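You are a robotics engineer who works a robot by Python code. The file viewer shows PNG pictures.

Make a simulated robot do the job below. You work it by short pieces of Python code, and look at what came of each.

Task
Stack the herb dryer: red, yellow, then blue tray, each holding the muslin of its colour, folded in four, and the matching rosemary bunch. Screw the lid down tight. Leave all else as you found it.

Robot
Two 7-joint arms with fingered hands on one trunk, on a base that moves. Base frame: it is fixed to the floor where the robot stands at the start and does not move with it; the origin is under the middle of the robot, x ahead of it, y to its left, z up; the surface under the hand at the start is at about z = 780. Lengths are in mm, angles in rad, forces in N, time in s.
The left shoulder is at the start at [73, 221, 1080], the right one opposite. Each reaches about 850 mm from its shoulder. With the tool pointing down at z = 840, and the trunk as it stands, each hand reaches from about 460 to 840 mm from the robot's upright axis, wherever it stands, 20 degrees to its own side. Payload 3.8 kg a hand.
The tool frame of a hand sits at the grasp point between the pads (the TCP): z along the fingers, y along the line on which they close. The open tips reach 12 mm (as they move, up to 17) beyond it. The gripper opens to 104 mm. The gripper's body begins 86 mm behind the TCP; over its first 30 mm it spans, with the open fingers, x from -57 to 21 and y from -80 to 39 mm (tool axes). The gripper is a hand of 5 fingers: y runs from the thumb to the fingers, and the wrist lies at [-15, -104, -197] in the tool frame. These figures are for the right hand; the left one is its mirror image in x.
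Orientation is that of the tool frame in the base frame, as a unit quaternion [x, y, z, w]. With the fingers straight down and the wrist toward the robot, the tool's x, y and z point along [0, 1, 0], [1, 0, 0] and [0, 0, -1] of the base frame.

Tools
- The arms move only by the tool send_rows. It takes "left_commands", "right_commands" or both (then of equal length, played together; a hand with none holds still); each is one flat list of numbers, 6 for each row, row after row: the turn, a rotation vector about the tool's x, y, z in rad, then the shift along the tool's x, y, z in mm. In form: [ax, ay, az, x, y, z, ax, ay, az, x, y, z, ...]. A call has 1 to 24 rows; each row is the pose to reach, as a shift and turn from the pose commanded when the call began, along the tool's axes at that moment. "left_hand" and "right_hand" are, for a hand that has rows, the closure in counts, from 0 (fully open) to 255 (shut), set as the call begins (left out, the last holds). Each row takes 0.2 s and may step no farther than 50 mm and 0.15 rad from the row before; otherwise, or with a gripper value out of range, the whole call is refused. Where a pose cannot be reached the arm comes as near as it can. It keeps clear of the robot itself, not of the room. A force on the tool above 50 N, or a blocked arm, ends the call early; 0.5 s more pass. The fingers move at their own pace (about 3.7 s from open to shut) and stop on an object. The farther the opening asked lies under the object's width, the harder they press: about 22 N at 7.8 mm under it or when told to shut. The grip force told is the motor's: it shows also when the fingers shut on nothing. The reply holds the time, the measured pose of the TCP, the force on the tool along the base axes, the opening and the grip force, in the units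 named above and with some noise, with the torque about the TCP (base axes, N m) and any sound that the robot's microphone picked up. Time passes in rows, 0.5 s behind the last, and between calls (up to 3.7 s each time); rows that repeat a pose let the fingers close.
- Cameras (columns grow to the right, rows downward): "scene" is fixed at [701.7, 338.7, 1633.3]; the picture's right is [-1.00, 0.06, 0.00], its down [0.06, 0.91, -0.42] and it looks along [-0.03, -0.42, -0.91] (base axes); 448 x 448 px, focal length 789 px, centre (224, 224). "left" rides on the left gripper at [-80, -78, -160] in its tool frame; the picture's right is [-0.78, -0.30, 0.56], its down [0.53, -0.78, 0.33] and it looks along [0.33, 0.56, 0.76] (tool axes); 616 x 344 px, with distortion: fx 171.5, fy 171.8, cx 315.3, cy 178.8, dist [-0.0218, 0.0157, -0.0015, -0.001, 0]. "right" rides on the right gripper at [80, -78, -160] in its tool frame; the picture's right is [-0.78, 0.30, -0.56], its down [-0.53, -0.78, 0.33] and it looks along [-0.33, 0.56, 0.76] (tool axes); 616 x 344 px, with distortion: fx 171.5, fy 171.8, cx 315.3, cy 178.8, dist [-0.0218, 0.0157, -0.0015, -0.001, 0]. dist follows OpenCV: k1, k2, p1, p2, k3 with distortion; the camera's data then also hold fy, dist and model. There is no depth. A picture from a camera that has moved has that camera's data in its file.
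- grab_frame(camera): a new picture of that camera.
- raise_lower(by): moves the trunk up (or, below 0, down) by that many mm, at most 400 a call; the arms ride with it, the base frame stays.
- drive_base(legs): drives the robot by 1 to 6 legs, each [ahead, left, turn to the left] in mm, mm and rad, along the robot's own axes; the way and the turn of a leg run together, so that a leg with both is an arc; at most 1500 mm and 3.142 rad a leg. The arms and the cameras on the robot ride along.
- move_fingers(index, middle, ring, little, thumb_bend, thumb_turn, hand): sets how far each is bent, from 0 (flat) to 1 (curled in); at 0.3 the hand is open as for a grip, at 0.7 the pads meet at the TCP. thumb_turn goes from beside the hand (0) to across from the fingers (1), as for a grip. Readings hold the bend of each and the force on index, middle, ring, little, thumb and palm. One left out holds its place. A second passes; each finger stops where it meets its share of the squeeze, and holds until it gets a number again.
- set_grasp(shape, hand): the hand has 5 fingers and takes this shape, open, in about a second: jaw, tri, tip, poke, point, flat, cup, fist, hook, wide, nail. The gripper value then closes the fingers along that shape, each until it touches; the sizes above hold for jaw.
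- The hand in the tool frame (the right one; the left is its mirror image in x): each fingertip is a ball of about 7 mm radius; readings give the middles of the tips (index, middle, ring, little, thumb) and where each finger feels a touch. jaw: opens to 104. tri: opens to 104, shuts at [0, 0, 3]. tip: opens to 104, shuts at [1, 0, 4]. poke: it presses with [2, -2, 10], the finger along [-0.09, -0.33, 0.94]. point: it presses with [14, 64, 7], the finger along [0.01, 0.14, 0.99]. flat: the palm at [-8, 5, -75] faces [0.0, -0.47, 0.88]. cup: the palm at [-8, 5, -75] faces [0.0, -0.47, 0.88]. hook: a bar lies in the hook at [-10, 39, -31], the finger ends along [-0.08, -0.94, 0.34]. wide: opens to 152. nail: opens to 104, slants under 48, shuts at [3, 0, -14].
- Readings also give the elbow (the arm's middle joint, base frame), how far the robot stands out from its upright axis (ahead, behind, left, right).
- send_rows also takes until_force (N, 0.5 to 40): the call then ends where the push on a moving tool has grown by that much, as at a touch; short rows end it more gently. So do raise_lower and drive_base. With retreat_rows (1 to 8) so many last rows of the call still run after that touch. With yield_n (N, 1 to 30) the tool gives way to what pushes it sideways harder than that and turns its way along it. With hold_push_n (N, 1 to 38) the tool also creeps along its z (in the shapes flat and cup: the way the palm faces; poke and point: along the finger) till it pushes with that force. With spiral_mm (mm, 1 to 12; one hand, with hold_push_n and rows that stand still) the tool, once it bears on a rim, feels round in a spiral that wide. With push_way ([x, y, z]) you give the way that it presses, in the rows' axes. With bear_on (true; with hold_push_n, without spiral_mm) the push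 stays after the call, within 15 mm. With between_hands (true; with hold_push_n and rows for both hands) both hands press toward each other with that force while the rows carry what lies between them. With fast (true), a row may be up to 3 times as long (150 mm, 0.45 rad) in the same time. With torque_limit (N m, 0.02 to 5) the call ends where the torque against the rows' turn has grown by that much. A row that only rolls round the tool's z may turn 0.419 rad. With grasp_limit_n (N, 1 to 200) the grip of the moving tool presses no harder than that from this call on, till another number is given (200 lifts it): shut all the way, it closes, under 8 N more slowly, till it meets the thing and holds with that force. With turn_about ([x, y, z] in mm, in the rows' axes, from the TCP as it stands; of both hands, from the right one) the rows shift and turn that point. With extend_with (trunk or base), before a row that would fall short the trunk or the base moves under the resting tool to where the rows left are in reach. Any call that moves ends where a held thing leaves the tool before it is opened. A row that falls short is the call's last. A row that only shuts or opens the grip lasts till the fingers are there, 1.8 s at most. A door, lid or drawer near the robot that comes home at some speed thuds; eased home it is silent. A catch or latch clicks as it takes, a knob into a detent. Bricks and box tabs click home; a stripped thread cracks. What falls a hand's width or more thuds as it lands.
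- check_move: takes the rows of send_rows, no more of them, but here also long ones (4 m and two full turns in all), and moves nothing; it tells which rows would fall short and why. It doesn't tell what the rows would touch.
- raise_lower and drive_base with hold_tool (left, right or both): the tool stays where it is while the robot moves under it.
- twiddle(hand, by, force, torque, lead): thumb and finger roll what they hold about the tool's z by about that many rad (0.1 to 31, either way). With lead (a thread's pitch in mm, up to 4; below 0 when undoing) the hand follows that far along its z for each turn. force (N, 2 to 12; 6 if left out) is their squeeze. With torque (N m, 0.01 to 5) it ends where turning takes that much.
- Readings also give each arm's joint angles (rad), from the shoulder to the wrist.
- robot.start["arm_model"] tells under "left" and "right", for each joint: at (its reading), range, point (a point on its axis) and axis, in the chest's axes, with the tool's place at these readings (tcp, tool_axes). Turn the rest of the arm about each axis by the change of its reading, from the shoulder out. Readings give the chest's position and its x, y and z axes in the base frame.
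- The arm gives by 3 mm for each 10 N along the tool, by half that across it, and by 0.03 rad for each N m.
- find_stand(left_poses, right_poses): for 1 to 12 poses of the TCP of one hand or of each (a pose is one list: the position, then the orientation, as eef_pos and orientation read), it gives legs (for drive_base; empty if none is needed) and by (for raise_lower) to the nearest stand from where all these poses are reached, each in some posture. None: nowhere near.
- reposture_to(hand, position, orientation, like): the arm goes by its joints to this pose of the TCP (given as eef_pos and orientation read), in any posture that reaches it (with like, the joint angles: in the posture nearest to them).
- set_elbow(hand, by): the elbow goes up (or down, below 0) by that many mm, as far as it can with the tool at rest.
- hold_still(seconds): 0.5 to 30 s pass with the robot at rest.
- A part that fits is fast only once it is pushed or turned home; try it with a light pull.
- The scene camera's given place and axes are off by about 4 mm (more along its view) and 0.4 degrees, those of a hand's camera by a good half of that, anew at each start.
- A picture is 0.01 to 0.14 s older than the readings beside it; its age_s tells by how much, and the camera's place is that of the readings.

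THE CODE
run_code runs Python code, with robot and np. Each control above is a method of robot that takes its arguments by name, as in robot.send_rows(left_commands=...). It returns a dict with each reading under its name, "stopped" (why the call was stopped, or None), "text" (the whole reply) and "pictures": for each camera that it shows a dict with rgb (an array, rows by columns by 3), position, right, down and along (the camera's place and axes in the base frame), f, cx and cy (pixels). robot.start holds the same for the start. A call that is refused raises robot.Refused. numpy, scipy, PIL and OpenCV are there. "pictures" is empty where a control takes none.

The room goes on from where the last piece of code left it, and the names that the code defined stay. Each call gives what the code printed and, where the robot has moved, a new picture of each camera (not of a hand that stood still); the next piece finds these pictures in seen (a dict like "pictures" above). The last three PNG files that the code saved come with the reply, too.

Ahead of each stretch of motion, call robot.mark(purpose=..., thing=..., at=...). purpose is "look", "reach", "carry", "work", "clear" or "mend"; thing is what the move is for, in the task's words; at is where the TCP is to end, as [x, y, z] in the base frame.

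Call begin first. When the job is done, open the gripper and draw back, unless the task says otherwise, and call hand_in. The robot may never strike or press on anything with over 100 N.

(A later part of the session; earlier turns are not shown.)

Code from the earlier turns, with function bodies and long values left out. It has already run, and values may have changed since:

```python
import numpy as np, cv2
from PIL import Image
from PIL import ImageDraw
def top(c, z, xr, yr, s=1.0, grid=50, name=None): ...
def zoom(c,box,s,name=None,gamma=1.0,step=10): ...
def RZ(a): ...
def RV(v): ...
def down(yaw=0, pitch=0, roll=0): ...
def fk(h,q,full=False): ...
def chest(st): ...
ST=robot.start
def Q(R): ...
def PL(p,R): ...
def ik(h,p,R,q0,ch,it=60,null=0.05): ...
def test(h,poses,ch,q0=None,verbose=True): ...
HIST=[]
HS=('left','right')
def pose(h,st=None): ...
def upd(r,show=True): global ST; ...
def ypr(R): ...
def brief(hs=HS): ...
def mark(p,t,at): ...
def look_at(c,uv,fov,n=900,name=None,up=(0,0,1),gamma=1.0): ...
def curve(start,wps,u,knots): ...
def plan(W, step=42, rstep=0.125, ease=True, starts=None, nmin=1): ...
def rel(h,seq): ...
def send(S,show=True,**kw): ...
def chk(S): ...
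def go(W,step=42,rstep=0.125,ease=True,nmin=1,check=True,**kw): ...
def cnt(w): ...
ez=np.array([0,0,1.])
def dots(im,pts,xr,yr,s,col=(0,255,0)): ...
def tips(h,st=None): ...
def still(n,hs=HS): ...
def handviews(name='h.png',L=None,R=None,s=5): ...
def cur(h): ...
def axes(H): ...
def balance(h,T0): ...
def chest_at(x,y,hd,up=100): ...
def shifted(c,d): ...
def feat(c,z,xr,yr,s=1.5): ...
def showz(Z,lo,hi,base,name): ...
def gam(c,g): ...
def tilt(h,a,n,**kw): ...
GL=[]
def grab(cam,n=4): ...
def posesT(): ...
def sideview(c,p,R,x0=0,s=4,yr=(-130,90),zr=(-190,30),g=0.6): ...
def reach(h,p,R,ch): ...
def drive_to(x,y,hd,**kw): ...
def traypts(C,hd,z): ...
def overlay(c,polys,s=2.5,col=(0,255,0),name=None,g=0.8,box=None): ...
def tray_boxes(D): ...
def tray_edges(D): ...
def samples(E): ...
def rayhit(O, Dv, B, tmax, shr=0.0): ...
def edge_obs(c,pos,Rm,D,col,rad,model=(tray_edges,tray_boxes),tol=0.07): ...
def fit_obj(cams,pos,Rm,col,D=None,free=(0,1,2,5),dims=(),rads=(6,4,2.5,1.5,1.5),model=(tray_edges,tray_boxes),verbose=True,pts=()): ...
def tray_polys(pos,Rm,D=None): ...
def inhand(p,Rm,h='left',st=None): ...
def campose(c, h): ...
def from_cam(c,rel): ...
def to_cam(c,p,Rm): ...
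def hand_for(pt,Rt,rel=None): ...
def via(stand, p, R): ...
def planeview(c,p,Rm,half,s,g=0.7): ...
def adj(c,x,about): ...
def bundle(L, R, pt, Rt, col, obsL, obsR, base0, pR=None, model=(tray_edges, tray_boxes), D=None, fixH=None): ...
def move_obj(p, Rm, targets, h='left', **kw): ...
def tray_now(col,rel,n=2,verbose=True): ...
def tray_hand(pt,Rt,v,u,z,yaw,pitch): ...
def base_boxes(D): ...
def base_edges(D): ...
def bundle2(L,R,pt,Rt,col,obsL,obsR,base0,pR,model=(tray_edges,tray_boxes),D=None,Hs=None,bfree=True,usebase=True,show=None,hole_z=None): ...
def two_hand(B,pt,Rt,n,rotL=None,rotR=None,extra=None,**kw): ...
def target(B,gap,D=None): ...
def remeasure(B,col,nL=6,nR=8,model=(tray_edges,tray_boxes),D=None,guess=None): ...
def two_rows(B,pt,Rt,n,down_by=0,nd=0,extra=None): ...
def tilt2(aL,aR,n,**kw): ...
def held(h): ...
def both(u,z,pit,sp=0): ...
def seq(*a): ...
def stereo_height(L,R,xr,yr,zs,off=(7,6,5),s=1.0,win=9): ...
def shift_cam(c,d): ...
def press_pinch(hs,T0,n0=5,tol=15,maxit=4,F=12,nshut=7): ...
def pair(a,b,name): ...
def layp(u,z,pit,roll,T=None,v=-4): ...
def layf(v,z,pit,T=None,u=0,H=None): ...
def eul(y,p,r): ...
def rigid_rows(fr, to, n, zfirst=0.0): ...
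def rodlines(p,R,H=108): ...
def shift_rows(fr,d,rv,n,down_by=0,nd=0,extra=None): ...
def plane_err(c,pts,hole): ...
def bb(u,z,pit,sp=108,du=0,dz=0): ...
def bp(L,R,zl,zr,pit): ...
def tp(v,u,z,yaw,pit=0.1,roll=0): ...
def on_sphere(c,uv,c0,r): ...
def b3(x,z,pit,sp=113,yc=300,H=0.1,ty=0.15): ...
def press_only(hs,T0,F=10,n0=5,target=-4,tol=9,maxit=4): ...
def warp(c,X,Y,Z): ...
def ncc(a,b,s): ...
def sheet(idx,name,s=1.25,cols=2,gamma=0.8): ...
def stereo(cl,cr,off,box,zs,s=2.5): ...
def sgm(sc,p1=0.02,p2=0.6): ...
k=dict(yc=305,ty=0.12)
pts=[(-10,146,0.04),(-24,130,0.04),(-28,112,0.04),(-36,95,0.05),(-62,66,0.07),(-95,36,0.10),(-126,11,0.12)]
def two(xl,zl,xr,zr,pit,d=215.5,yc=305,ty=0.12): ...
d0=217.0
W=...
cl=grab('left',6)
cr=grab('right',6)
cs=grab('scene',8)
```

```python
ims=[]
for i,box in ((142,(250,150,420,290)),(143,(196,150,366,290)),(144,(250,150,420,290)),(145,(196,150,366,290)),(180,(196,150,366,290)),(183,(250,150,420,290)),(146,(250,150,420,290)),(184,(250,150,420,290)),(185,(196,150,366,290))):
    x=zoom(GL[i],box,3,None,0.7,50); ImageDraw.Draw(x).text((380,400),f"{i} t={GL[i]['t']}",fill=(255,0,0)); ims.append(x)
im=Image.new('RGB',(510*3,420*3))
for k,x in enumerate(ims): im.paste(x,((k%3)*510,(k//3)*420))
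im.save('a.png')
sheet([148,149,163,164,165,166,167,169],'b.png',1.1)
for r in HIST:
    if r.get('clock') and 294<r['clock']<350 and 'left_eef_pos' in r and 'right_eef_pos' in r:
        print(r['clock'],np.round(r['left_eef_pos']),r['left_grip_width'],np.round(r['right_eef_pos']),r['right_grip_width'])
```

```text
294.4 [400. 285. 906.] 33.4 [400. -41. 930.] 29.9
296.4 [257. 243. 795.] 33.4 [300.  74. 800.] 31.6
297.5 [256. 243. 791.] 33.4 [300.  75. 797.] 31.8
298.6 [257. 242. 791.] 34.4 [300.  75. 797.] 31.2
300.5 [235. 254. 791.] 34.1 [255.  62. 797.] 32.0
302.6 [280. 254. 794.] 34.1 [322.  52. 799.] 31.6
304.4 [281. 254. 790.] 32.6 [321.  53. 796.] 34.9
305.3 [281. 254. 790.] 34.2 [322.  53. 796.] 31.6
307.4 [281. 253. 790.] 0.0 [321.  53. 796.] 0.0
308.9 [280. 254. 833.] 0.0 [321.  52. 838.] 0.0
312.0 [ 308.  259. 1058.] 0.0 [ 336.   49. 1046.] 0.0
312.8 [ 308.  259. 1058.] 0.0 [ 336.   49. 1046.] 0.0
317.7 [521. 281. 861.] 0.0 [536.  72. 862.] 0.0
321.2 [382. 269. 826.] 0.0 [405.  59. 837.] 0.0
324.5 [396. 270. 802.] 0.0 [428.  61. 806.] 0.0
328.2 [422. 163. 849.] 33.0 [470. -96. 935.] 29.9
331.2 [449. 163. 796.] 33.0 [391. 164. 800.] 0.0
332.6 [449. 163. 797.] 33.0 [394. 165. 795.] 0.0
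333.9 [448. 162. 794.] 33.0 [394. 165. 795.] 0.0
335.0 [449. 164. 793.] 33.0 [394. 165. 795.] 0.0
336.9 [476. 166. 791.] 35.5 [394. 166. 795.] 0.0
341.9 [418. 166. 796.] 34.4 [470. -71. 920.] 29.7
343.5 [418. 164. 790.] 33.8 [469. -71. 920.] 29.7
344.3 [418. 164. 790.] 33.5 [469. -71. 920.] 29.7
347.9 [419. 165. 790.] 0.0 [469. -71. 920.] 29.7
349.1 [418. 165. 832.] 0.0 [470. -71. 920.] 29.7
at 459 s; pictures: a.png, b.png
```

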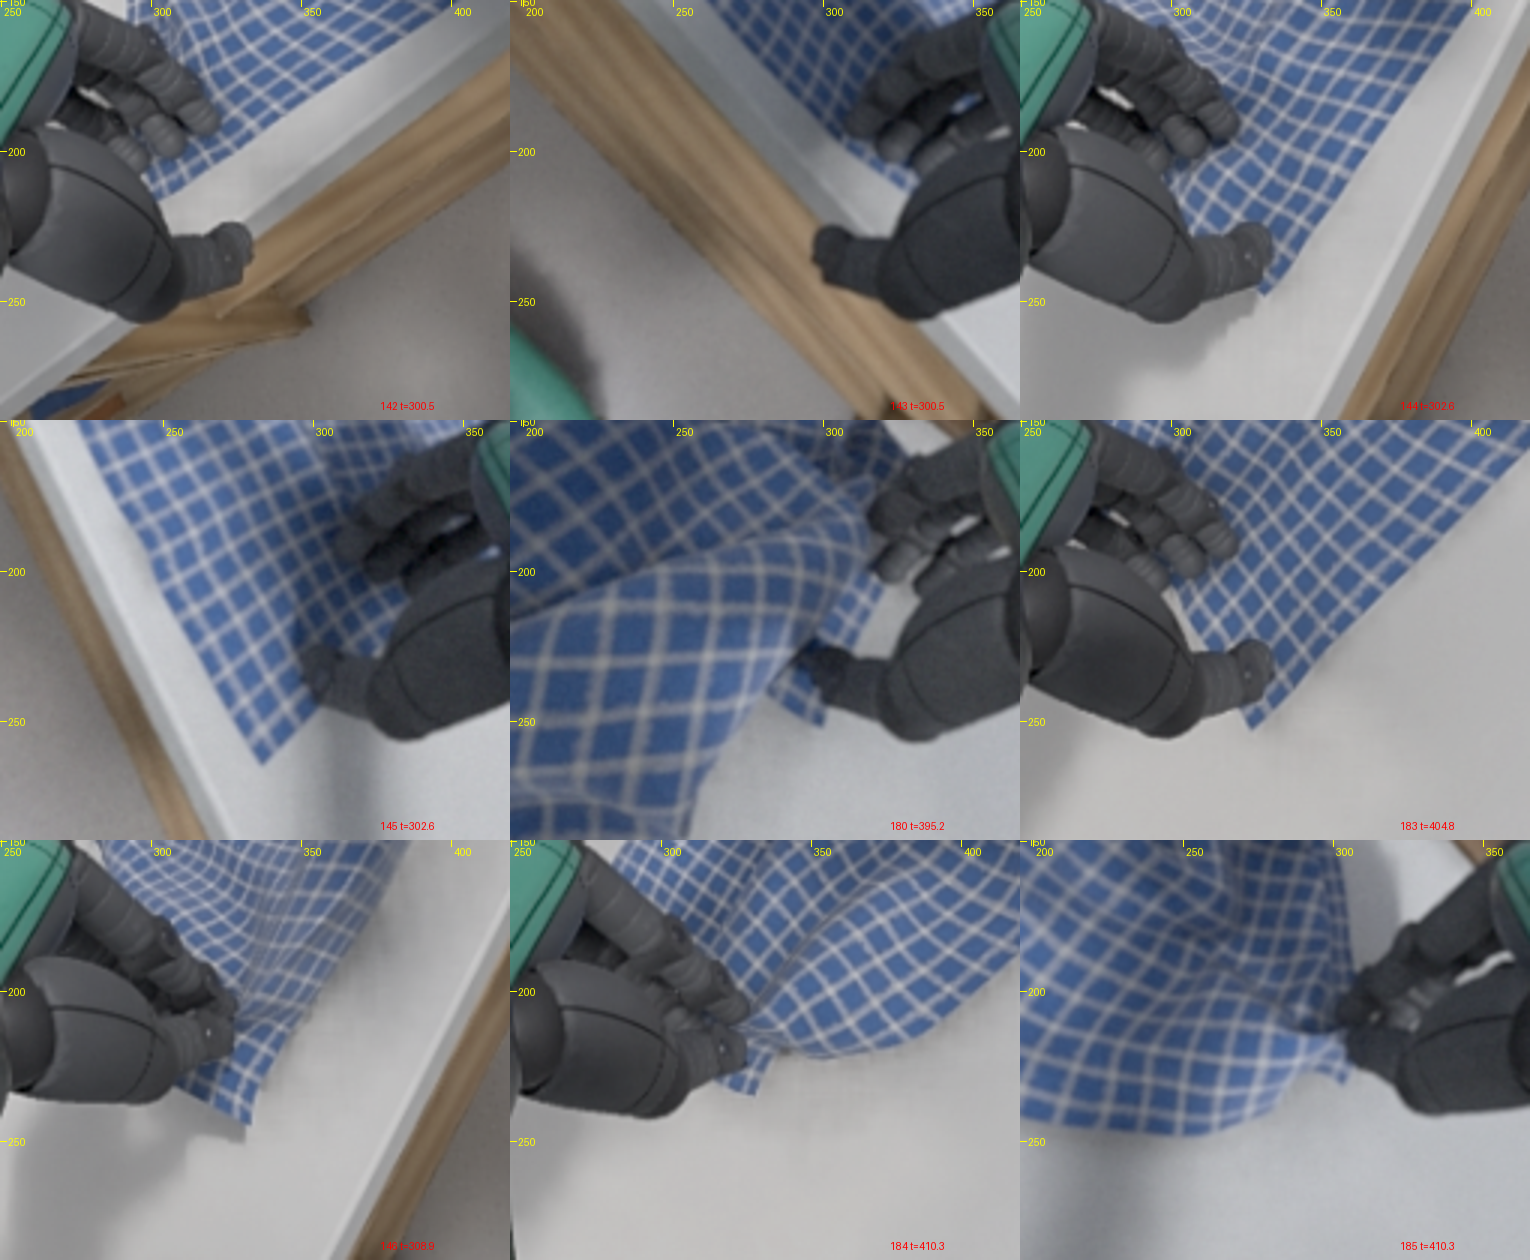

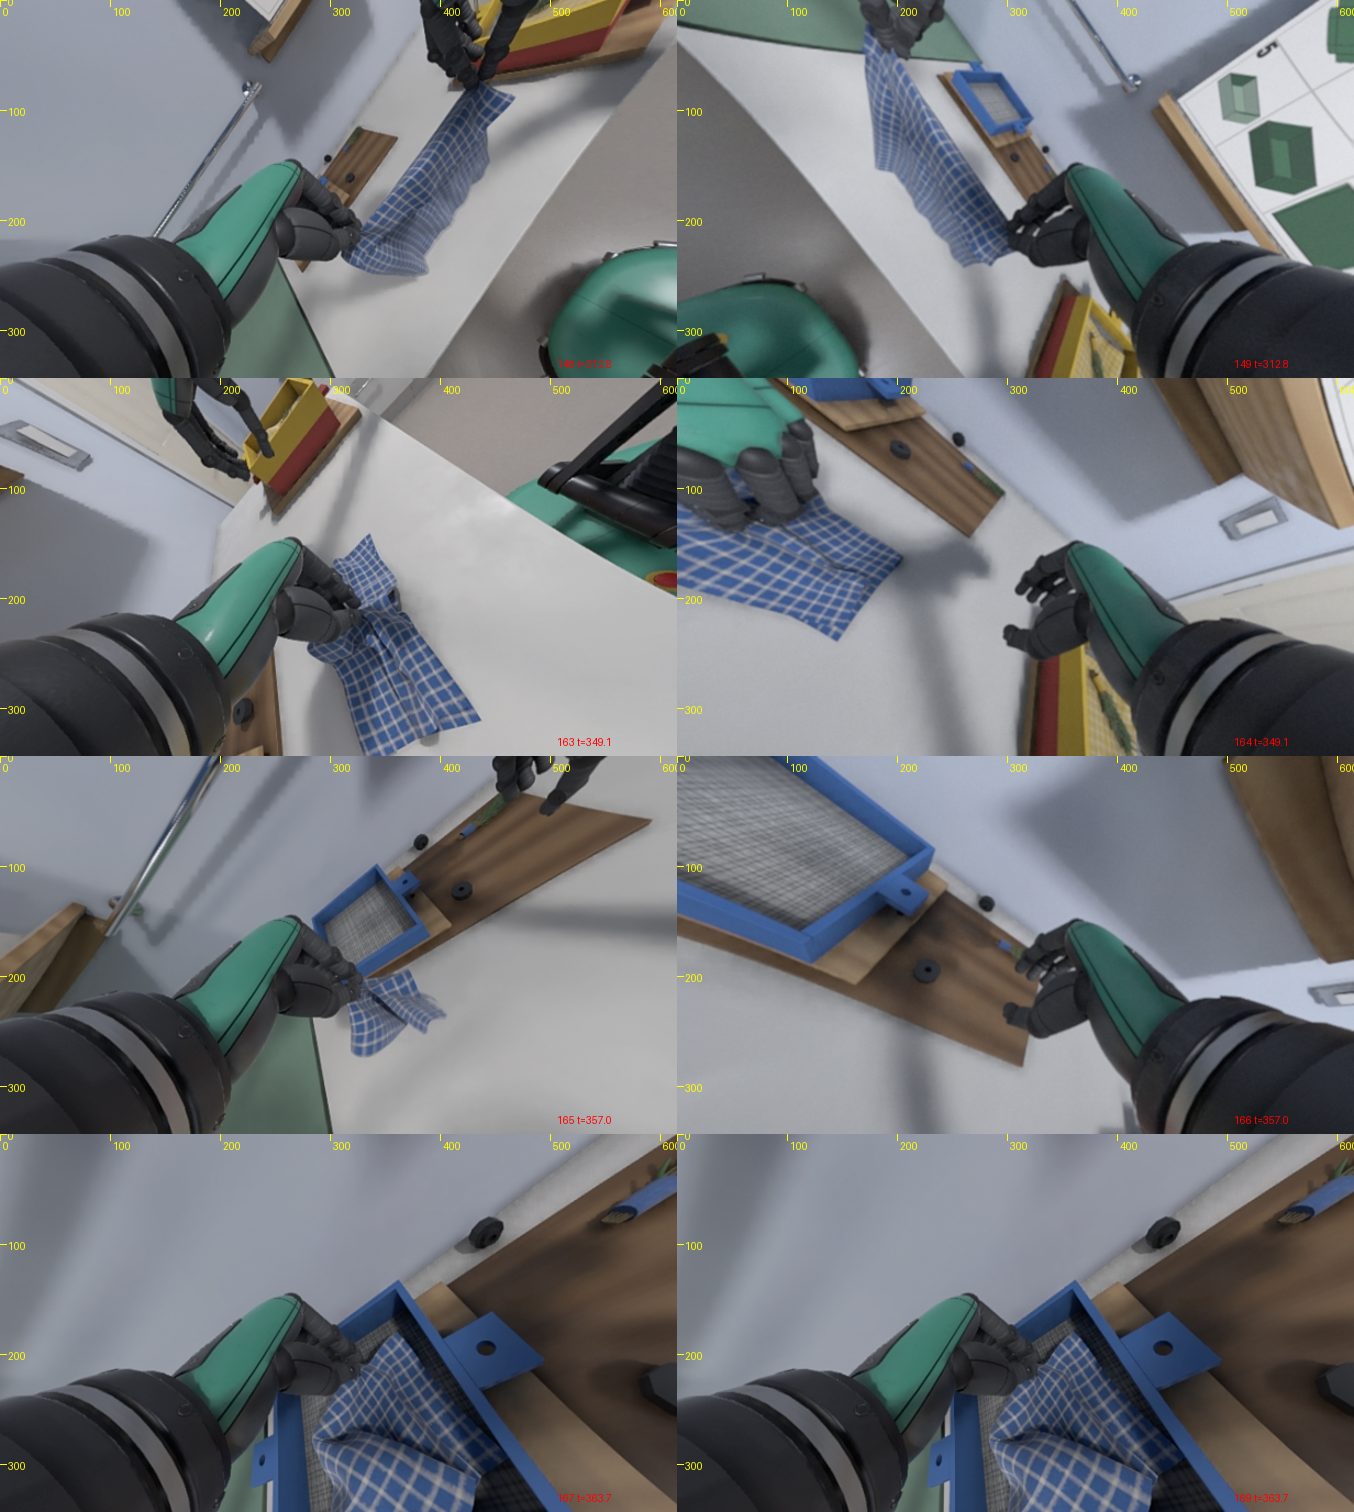

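```python
d0=216.0
def tw(x,z,pit,dx=46): return two(x-dx/2,z,x+dx/2,z,pit,d0)
W=seq(tw(385,60,0.10),tw(345,125,0.08),tw(305,170,0.07),tw(288,180,0.07))
mark('mend','blue muslin',tw(485,10,-0.12)['left'][0])
r=go(W,step=24)
print(held('left'),held('right'))
cl=grab('left',4); cr=grab('right',4)
a=zoom(cl,(300,200,390,280),7.5,None,0.7,10); b=zoom(cl,(460,40,576,160),5.5,None,0.7,10)
c=zoom(cr,(20,30,130,150),5.5,None,0.7,10); d=zoom(cr,(230,190,320,270),7.5,None,0.7,10)
im=Image.new('RGB',(1330,1330)); im.paste(a,(0,0)); im.paste(b,(685,0)); im.paste(c,(0,665)); im.paste(d,(615,665)); im.save('a.png')
```

```text
check: every row is in reach
t 461.4 stopped: None base [-186.8, 317.0, 0.101]
  l [264.9 399.2 969.4] [0.093 0.075 0.004] F [0.1, 0.4, 0.9] T [-0.06, 0.1, -0.06] w 0.2 g 22.1 [0.0, 0.1, 0.0, 0.1, 0.0, 0.0] el [78.0, 691.9, 1015.9]
  r [316.2 192.  974.9] [ 0.335  0.073 -0.002] F [-0.1, -0.6, -0.4] T [0.11, -0.04, 0.03] w 3.6 g 22.1 [0.0, 0.0, 0.1, 0.1, 0.1, 0.0] el [61.0, -62.9, 951.0]
  >> left joints allow a turn about the tool's z of: [4.189, -2.094]
  >> right joints allow a turn about the tool's z of: [2.443, -3.665]
  >> stops so far: 1, the hardest at 72 N
False True
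at 463 s; pictures: scene, right, left, a.png
```

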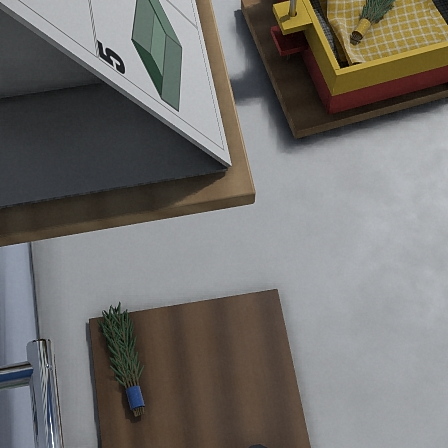

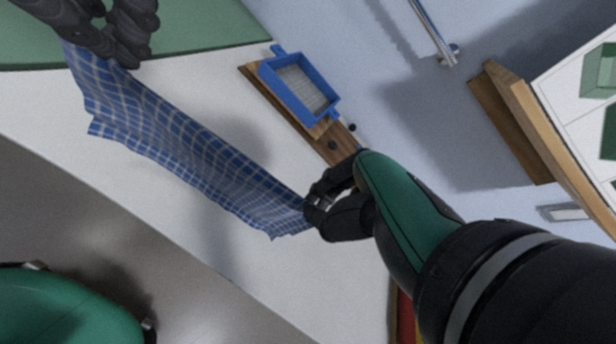

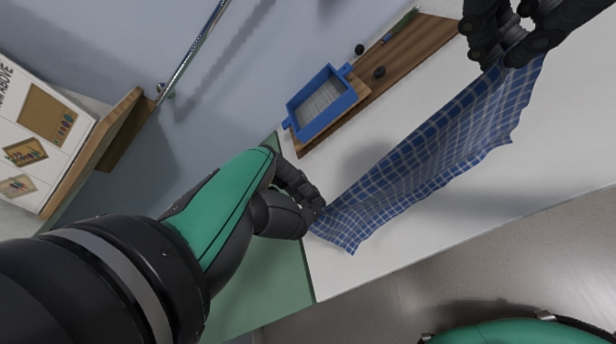

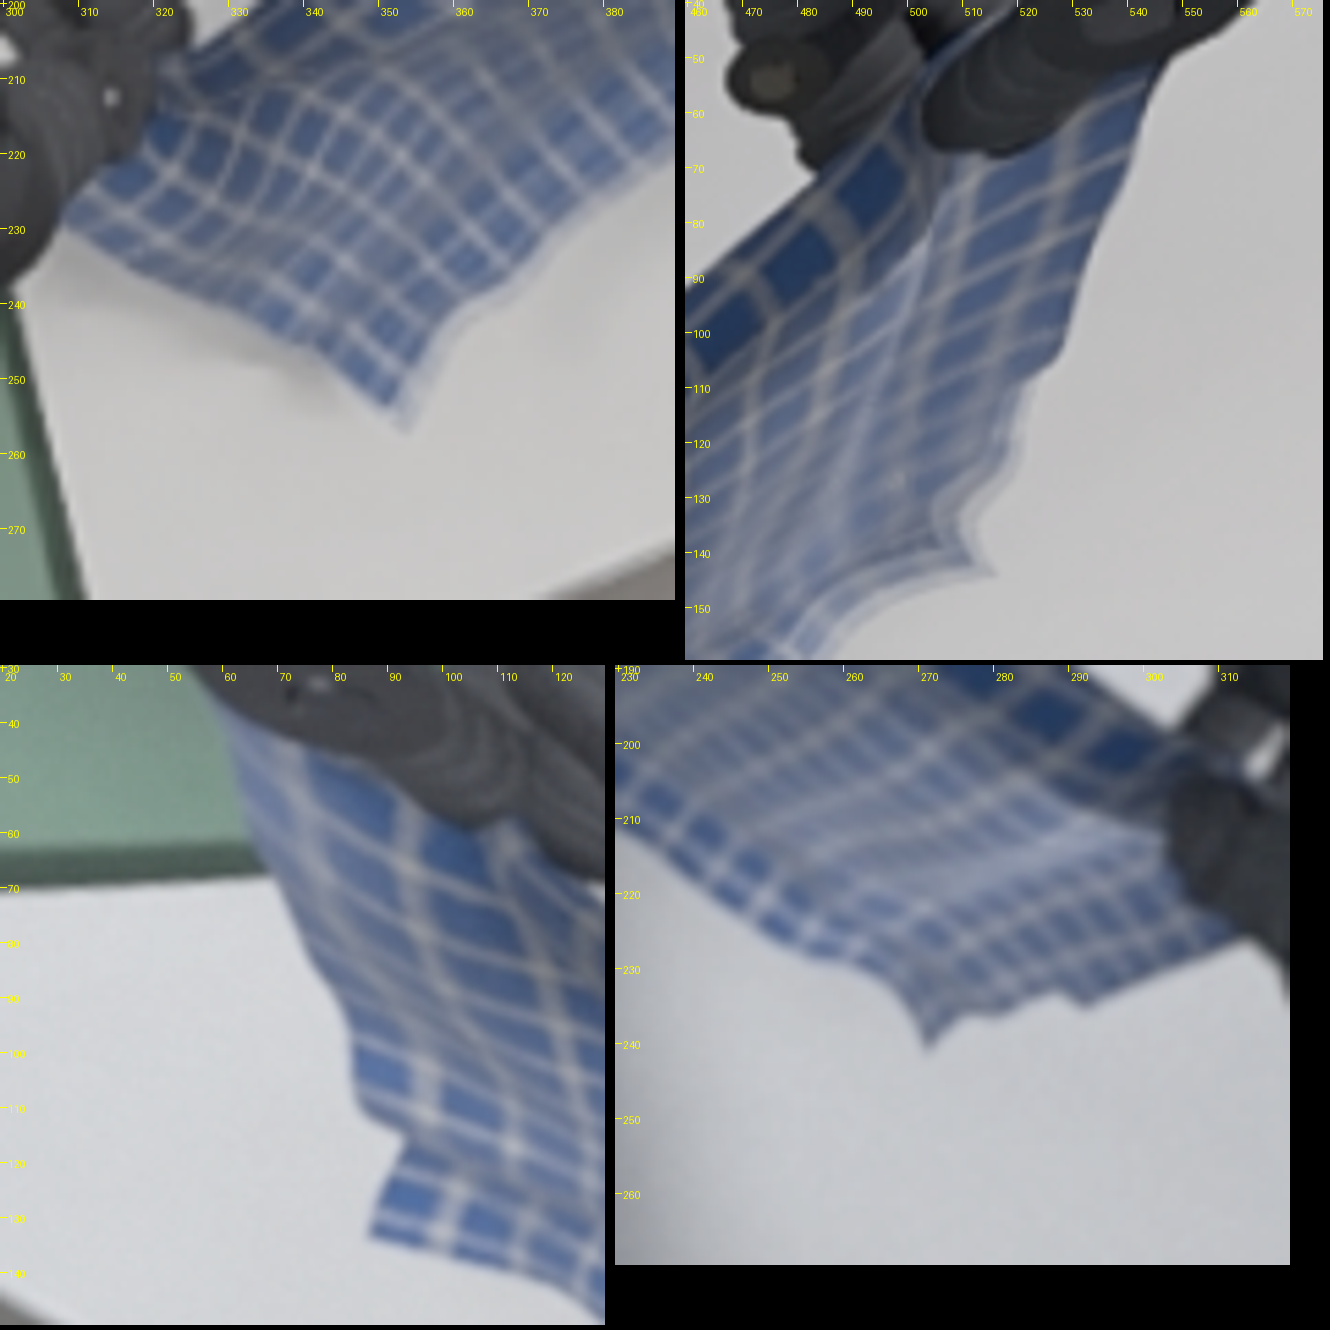

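```python
x0=288
W=seq(tw(x0+36,148,0.05),tw(x0+88,103,0.02),tw(x0+142,55,-0.04),tw(x0+180,24,-0.09),tw(x0+200,11,-0.12))
mark('mend','blue muslin',W['left'][-1][0])
r=go(W,step=26)
cl=grab('left',6); cr=grab('right',6)
top(cl,783,(300,540),(150,490),4,50,'a.png'); top(cr,788,(300,540),(150,490),4,50,'b.png')
```

```text
check: every row is in reach
t 466.9 stopped: None base [-186.8, 317.0, 0.101]
  l [464.2 418.8 800.9] [ 0.093 -0.122 -0.003] F [0.0, 0.2, 1.1] T [-0.11, 0.01, -0.06] w 0.2 g 22.1 [0.0, 0.0, 0.0, 0.1, 0.0, 0.1] el [108.2, 606.9, 1002.0]
  r [515.2 210.  805.6] [ 0.333 -0.123 -0.004] F [-0.9, 0.6, 0.0] T [0.0, -0.1, -0.03] w 3.6 g 21.5 [0.1, 0.1, 0.0, 0.0, 0.0, 0.0] el [140.0, 53.0, 975.0]
  >> left joints allow a turn about the tool's z of: [1.222, -0.873]
  >> right joints allow a turn about the tool's z of: [1.222, -0.698]
  >> stops so far: 1, the hardest at 72 N
at 467 s; pictures: scene, right, left, a.png, b.png
```

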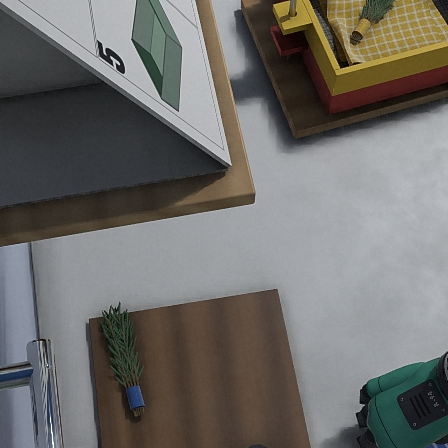

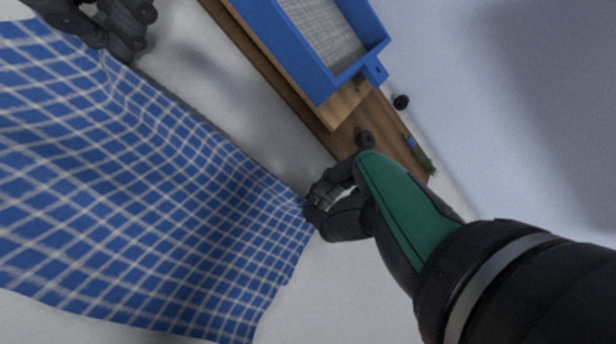

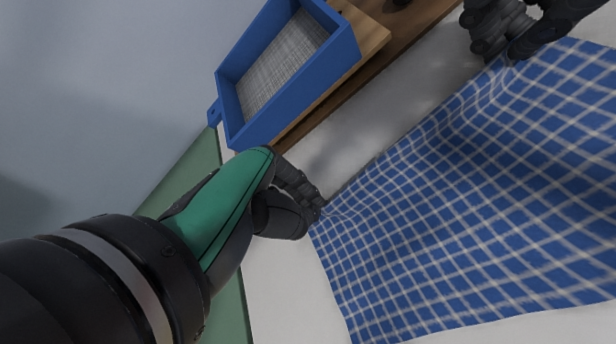

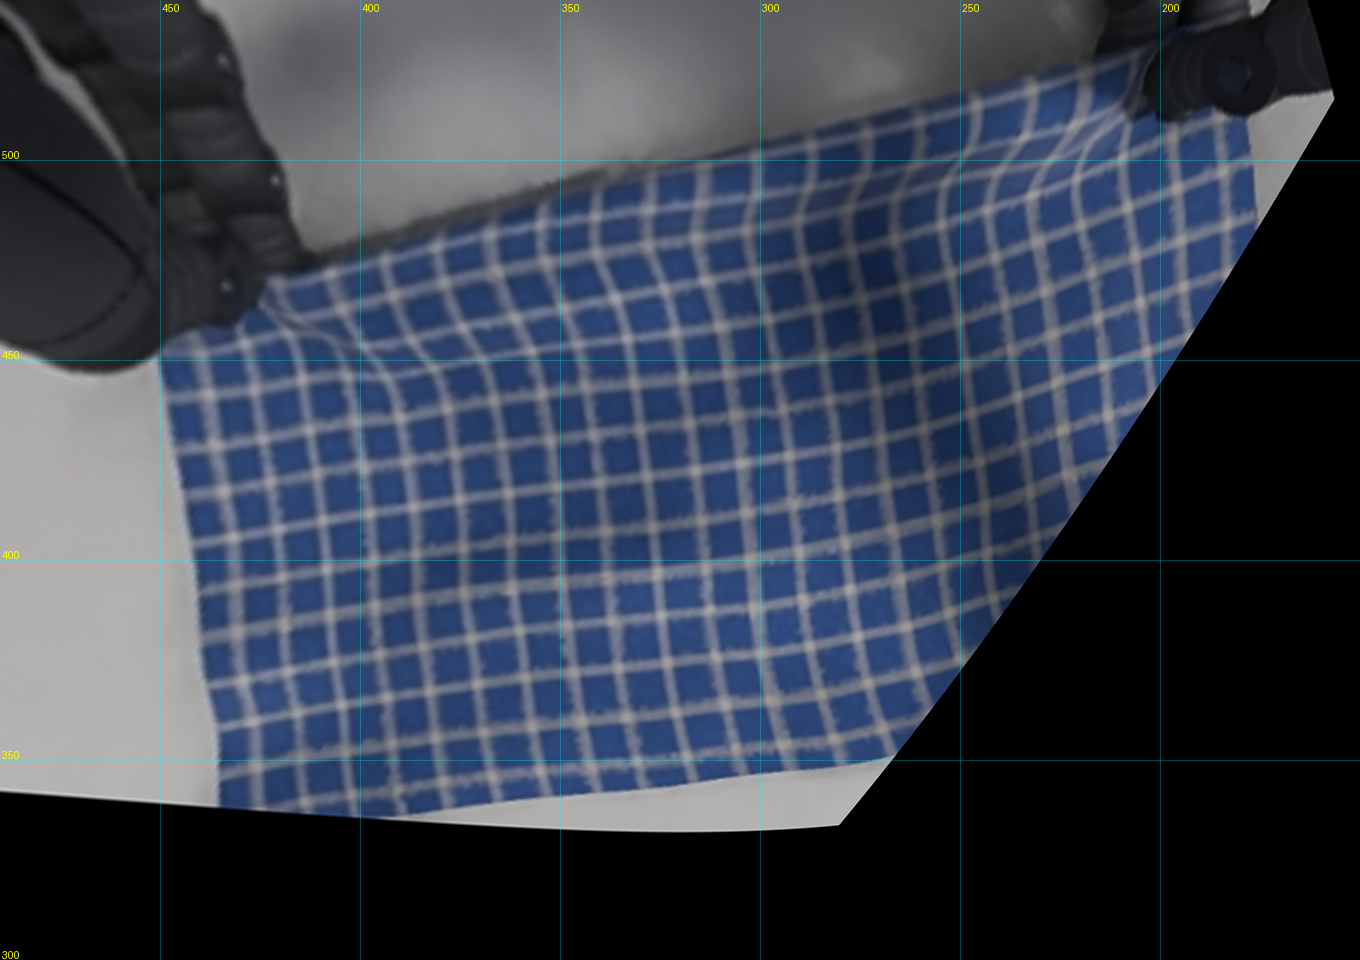

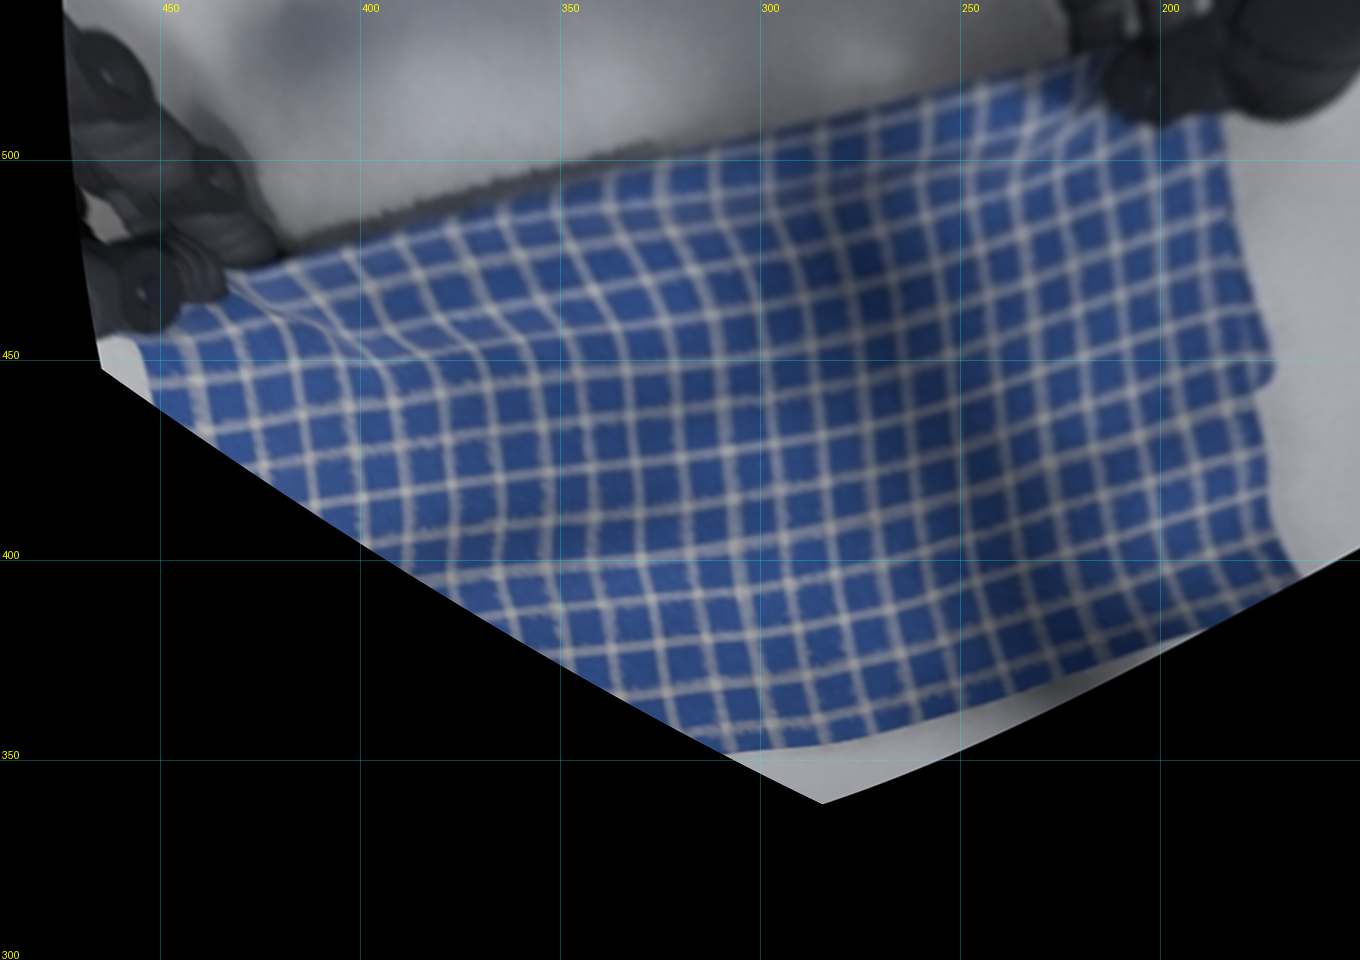

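```python
print(cnt(27),cnt(33))
pl,Rl=cur('left'); pr,Rr=cur('right')
tl=np.array([354.,424,826]); tr=np.array([410.,186,831])
W={'left':[(pl+ez*3,Rl),(pl+ez*14,Rl),(pl+[-12,0,42],down(0.1,-0.06)),(tl+[20,0,14],down(0.1,0)),(tl,down(0.1,0))],
   'right':[(pr+ez*3,Rr),(pr+ez*14,Rr),(pr+[-12,0,42],down(0.32,-0.06)),(tr+[20,3,14],down(0.32,0)),(tr,down(0.32,0))]}
S1={h:[(cur(h)[0]+ez*z,cur(h)[1]) for z in (0,0.5,1.5,4,9)] for h in HS}
S2=plan({h:W[h][2:] for h in HS},step=26,starts={h:S1[h][-1] for h in HS})
SS_={h:S1[h]+S2[h] for h in HS}
mark('mend','blue muslin',tl)
if chk(SS_): r=send(SS_,left_hand=cnt(27),right_hand=cnt(30))
cl=grab('left',6); cr=grab('right',6)
top(cl,783,(300,540),(140,480),4,50,'a.png'); top(cr,788,(300,540),(140,480),4,50,'b.png')
```

```text
189 174
check: every row is in reach
t 470.4 stopped: None base [-186.8, 317.0, 0.101]
  l [354.1 424.6 826.1] [ 0.099 -0.003 -0.003] F [0.1, 0.7, 1.0] T [-0.09, 0.08, -0.07] w 26.6 g 0.0 [0.0, 0.0, 0.1, 0.1, 0.1, 0.1] el [54.9, 690.8, 977.2]
  r [410.1 185.6 831. ] [0.317 0.004 0.005] F [-0.1, -0.1, 0.4] T [0.0, 0.01, -0.01] w 30.7 g 0.0 [0.0, 0.0, 0.0, 0.0, 0.1, 0.0] el [57.0, -40.1, 928.1]
  >> left joints allow a turn about the tool's z of: [2.793, -2.443]
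  >> right joints allow a turn about the tool's z of: [2.094, -2.269]
  >> stops so far: 1, the hardest at 72 N
at 470 s; pictures: scene, right, left, a.png, b.png
```

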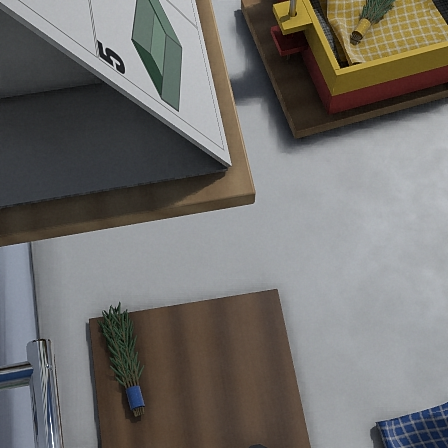

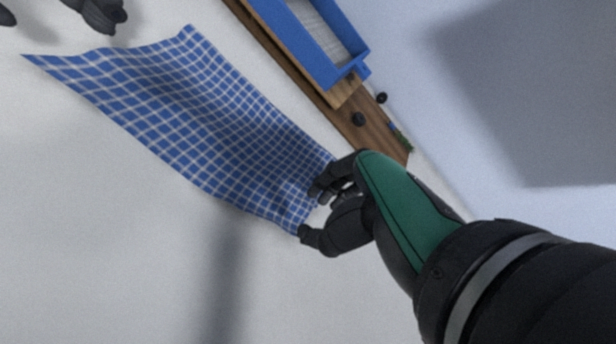

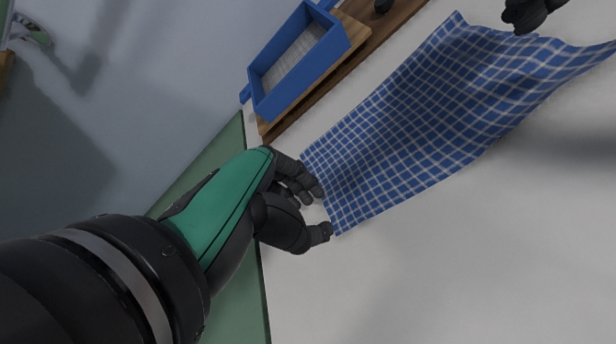

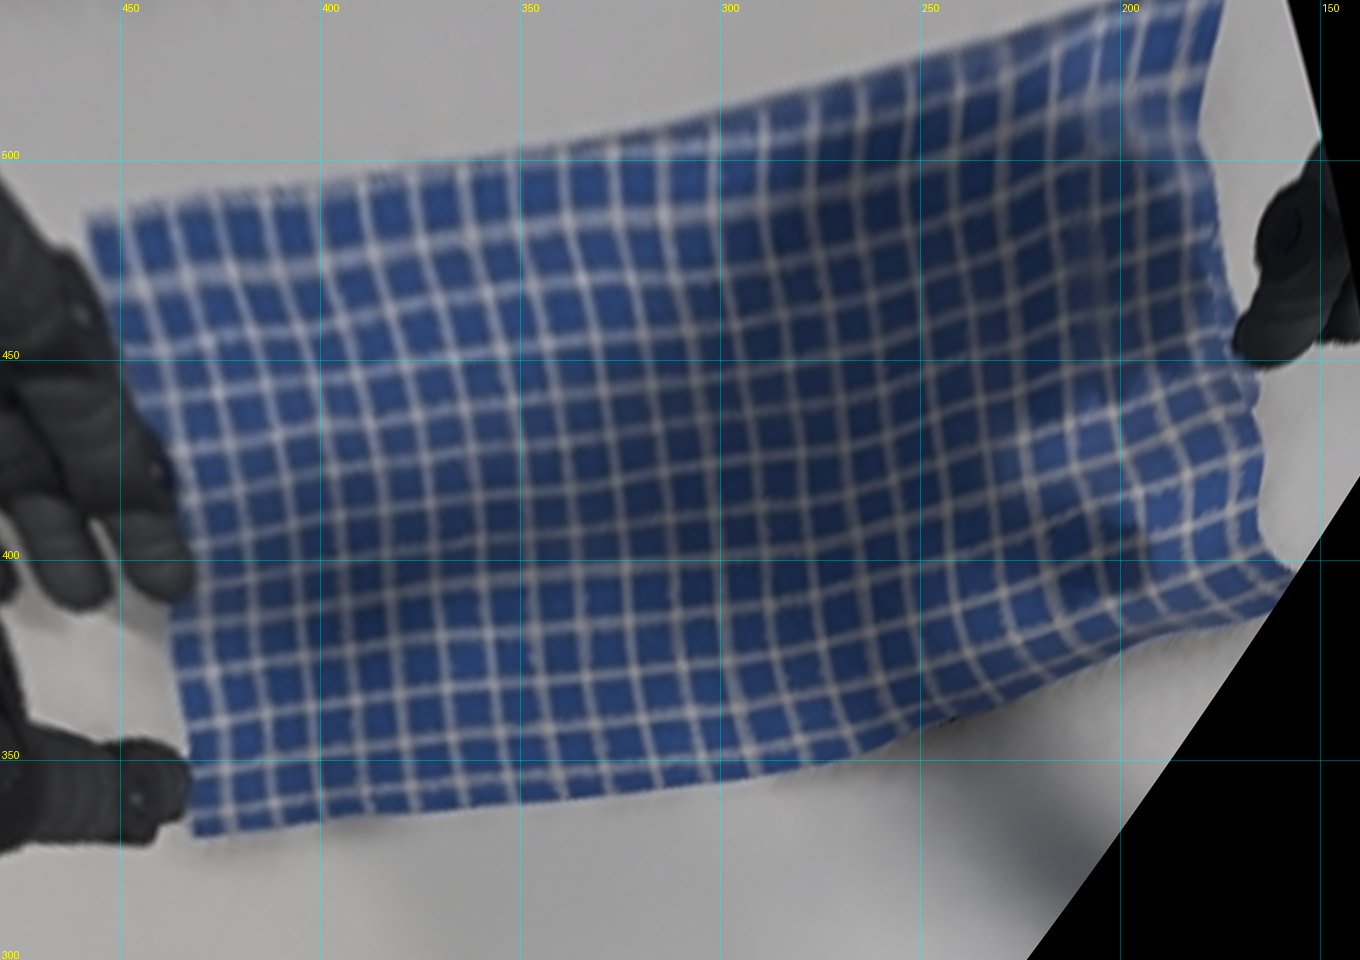

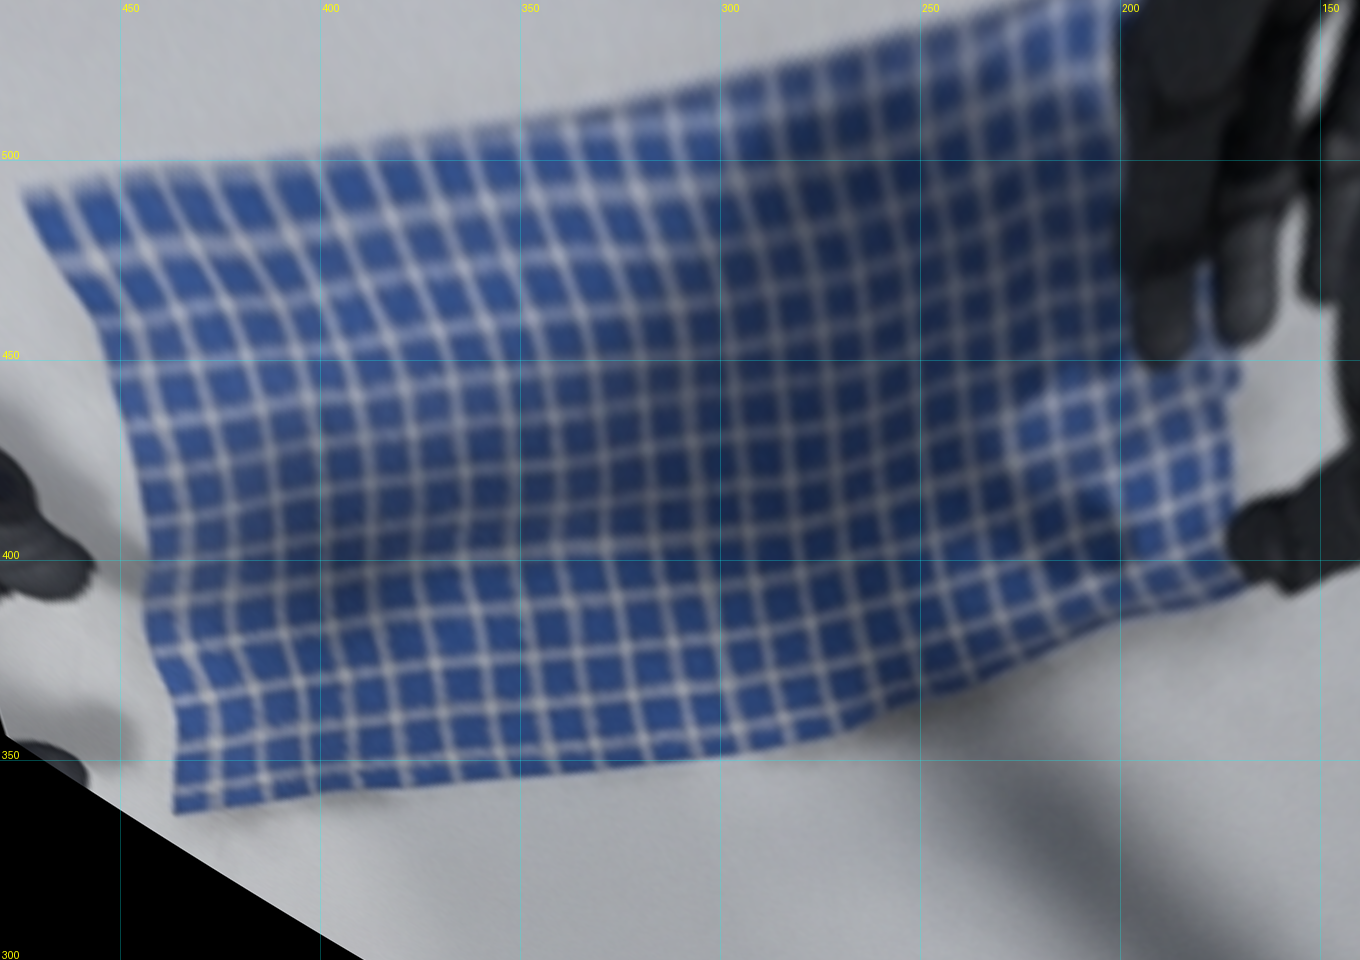

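```python
W={'left':[(np.array([355.,420,796]),down(0.08,0))],'right':[(np.array([411.,189,801]),down(0.26,0))]}
mark('mend','blue muslin',W['left'][0][0])
r=go(W,step=14)
cl=grab('left',6); cr=grab('right',6)
def tips_w(h):
    p,Rm=pose(h); return np.array(ST[h+'_fingertips'])@Rm.T+p
def top_tips(c,z,xr,yr,s,h):
    im=top(c,z,xr,yr,s,10); d=ImageDraw.Draw(im)
    for t in tips_w(h):
        u,v=(yr[1]-t[1])*s,(xr[1]-t[0])*s; d.ellipse([u-7*s,v-7*s,u+7*s,v+7*s],outline=(255,0,0)); d.ellipse([u-2,v-2,u+2,v+2],fill=(255,0,0))
    return im
a=top_tips(cl,781,(315,415),(370,470),7,'left'); b=top_tips(cr,787,(365,465),(140,240),7,'right')
im=Image.new('RGB',(1410,700)); im.paste(a,(0,0)); im.paste(b,(710,0)); im.save('a.png')
```

```text
check: every row is in reach
t 471.7 stopped: None base [-186.8, 317.0, 0.101]
  l [355.6 419.6 796.3] [ 0.083  0.001 -0.001] F [0.0, 0.8, 0.9] T [-0.09, 0.07, -0.08] w 26.6 g 0.1 [0.0, 0.0, 0.0, 0.1, 0.0, 0.0] el [52.0, 689.0, 969.9]
  r [410.5 189.7 800.4] [ 0.261 -0.004 -0.001] F [-0.8, 0.0, 0.1] T [0.01, -0.1, -0.03] w 30.7 g 0.1 [0.1, 0.0, 0.1, 0.0, 0.0, 0.0] el [51.0, -32.9, 918.0]
  >> left joints allow a turn about the tool's z of: [2.618, -1.047]
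  >> right joints allow a turn about the tool's z of: [2.618, -2.094]
  >> stops so far: 1, the hardest at 72 N
at 472 s; pictures: scene, right, left, a.png
```

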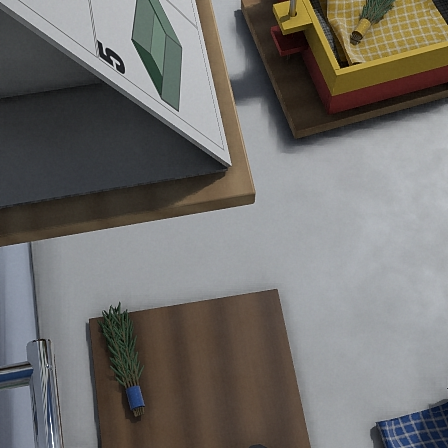

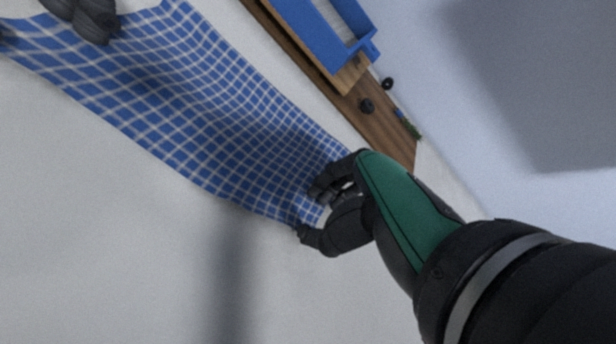

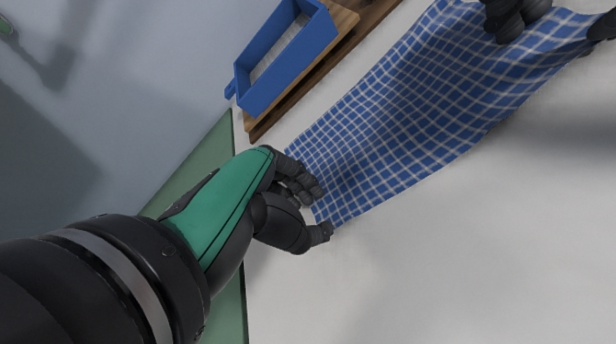

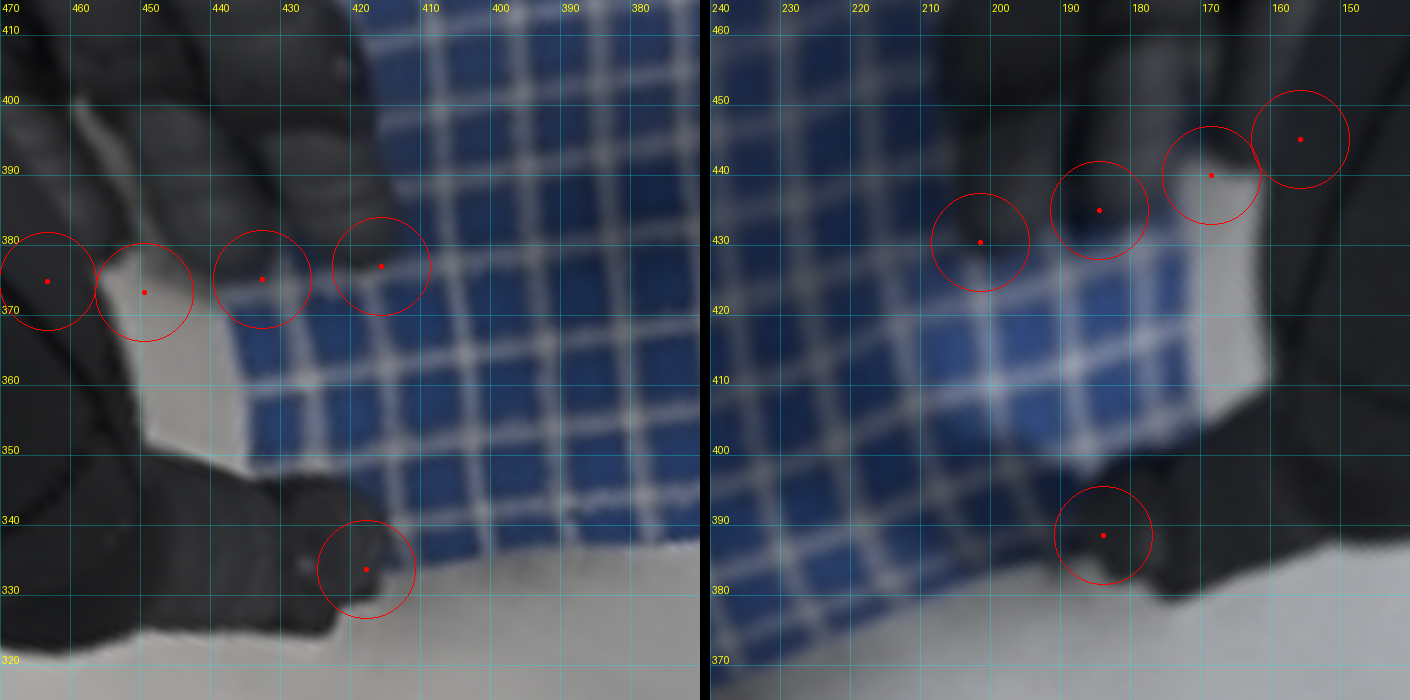

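```python
T0={h:np.array(ST[h+'_torque']) for h in HS}
mark('mend','blue muslin',[357,420,790])
send({'left':[(np.array([357.2,420,793.5]),down(0.08,0))],'right':[(np.array([412.5,190,798.5]),down(0.26,0))]},show=False)
o=press_only(HS,T0,n0=4)
if o:
    r=o[0](o[1],7,left_hand=255,right_hand=255); brief()
    if not r['stopped']:
        r=send({h:[(pose(h)[0]+ez*z,pose(h)[1]) for z in (5,14,26,38)] for h in HS})
        print(held('left'),held('right'),ST['left_fingertips'],ST['right_fingertips'])
cl=grab('left',4); cr=grab('right',4)
zoom(cl,(250,0,616,300),3.5,'b.png',0.7,50); zoom(cr,(0,0,366,300),3.5,'c.png',0.7,50)
```

```text
bal {'left': -1.9, 'right': 8.2} Fz {'left': 11.4, 'right': 10.0} pitch {'left': 0.004, 'right': 0.015} z {'left': 788.8, 'right': 796.4}
bal {'left': 6.0, 'right': -22.9} Fz {'left': 8.6, 'right': 10.3} pitch {'left': 0.007, 'right': 0.012} z {'left': 788.8, 'right': 796.4}
bal {'left': -13.0, 'right': 7.7} Fz {'left': 12.0, 'right': 9.6} pitch {'left': 0.004, 'right': 0.016} z {'left': 789.1, 'right': 796.6}
bal {'left': 4.1, 'right': 0.0} Fz {'left': 8.2, 'right': 9.4} pitch {'left': 0.004, 'right': 0.015} z {'left': 788.9, 'right': 796.2}
t 478.4 stopped: None base [-186.8, 317.0, 0.101]
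  l [356.7 418.5 789.3] [0.078 0.004 0.001] F [-0.2, 0.1, 9.7] T [-0.08, 0.07, -0.07] w 0.0 g 21.7 [0.0, 0.0, 0.0, 0.0, 0.3, 0.0] el [52.0, 684.9, 966.9]
  r [413.3 190.3 795.2] [ 0.261  0.017 -0.002] F [-1.7, -0.4, 10.7] T [0.08, -0.16, -0.01] w 12.0 g 22.2 [0.0, 0.0, 0.0, 0.0, 0.0, 0.0] el [49.1, -32.0, 916.2]
  >> left joints allow a turn about the tool's z of: [2.618, -2.269]
  >> right joints allow a turn about the tool's z of: [2.618, -2.094]
  >> stops so far: 1, the hardest at 72 N
t 480.0 stopped: None base [-186.8, 317.0, 0.101]
  l [357.1 419.7 821.7] [0.078 0.004 0.001] F [-0.1, 0.6, 0.8] T [-0.08, 0.05, -0.06] w 0.0 g 22.0 [0.1, 0.0, 0.1, 0.0, 0.0, 0.1] el [57.0, 687.9, 975.9]
  r [413.6 189.9 824.9] [ 0.261  0.002 -0.003] F [-0.5, 0.0, -0.2] T [0.01, -0.04, -0.03] w 3.1 g 21.9 [0.0, 0.0, 0.1, 0.1, 0.1, 0.1] el [58.9, -32.1, 924.2]
  >> left joints allow a turn about the tool's z of: [2.793, -2.443]
  >> right joints allow a turn about the tool's z of: [2.094, -2.269]
  >> stops so far: 1, the hardest at 72 N
True True [[-7.1, 3.5, 3.8], [13.4, 0.7, 3.9], [27.5, -0.1, -0.1], [43.5, 2.2, -12.1], [2.0, -8.0, 3.5]] [[8.0, 10.4, 4.0], [-11.1, 5.8, 2.4], [-28.1, 4.3, 1.2], [-41.9, 5.7, -11.8], [0.6, 2.9, -3.0]]
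at 482 s; pictures: scene, right, left, b.png, c.png
```

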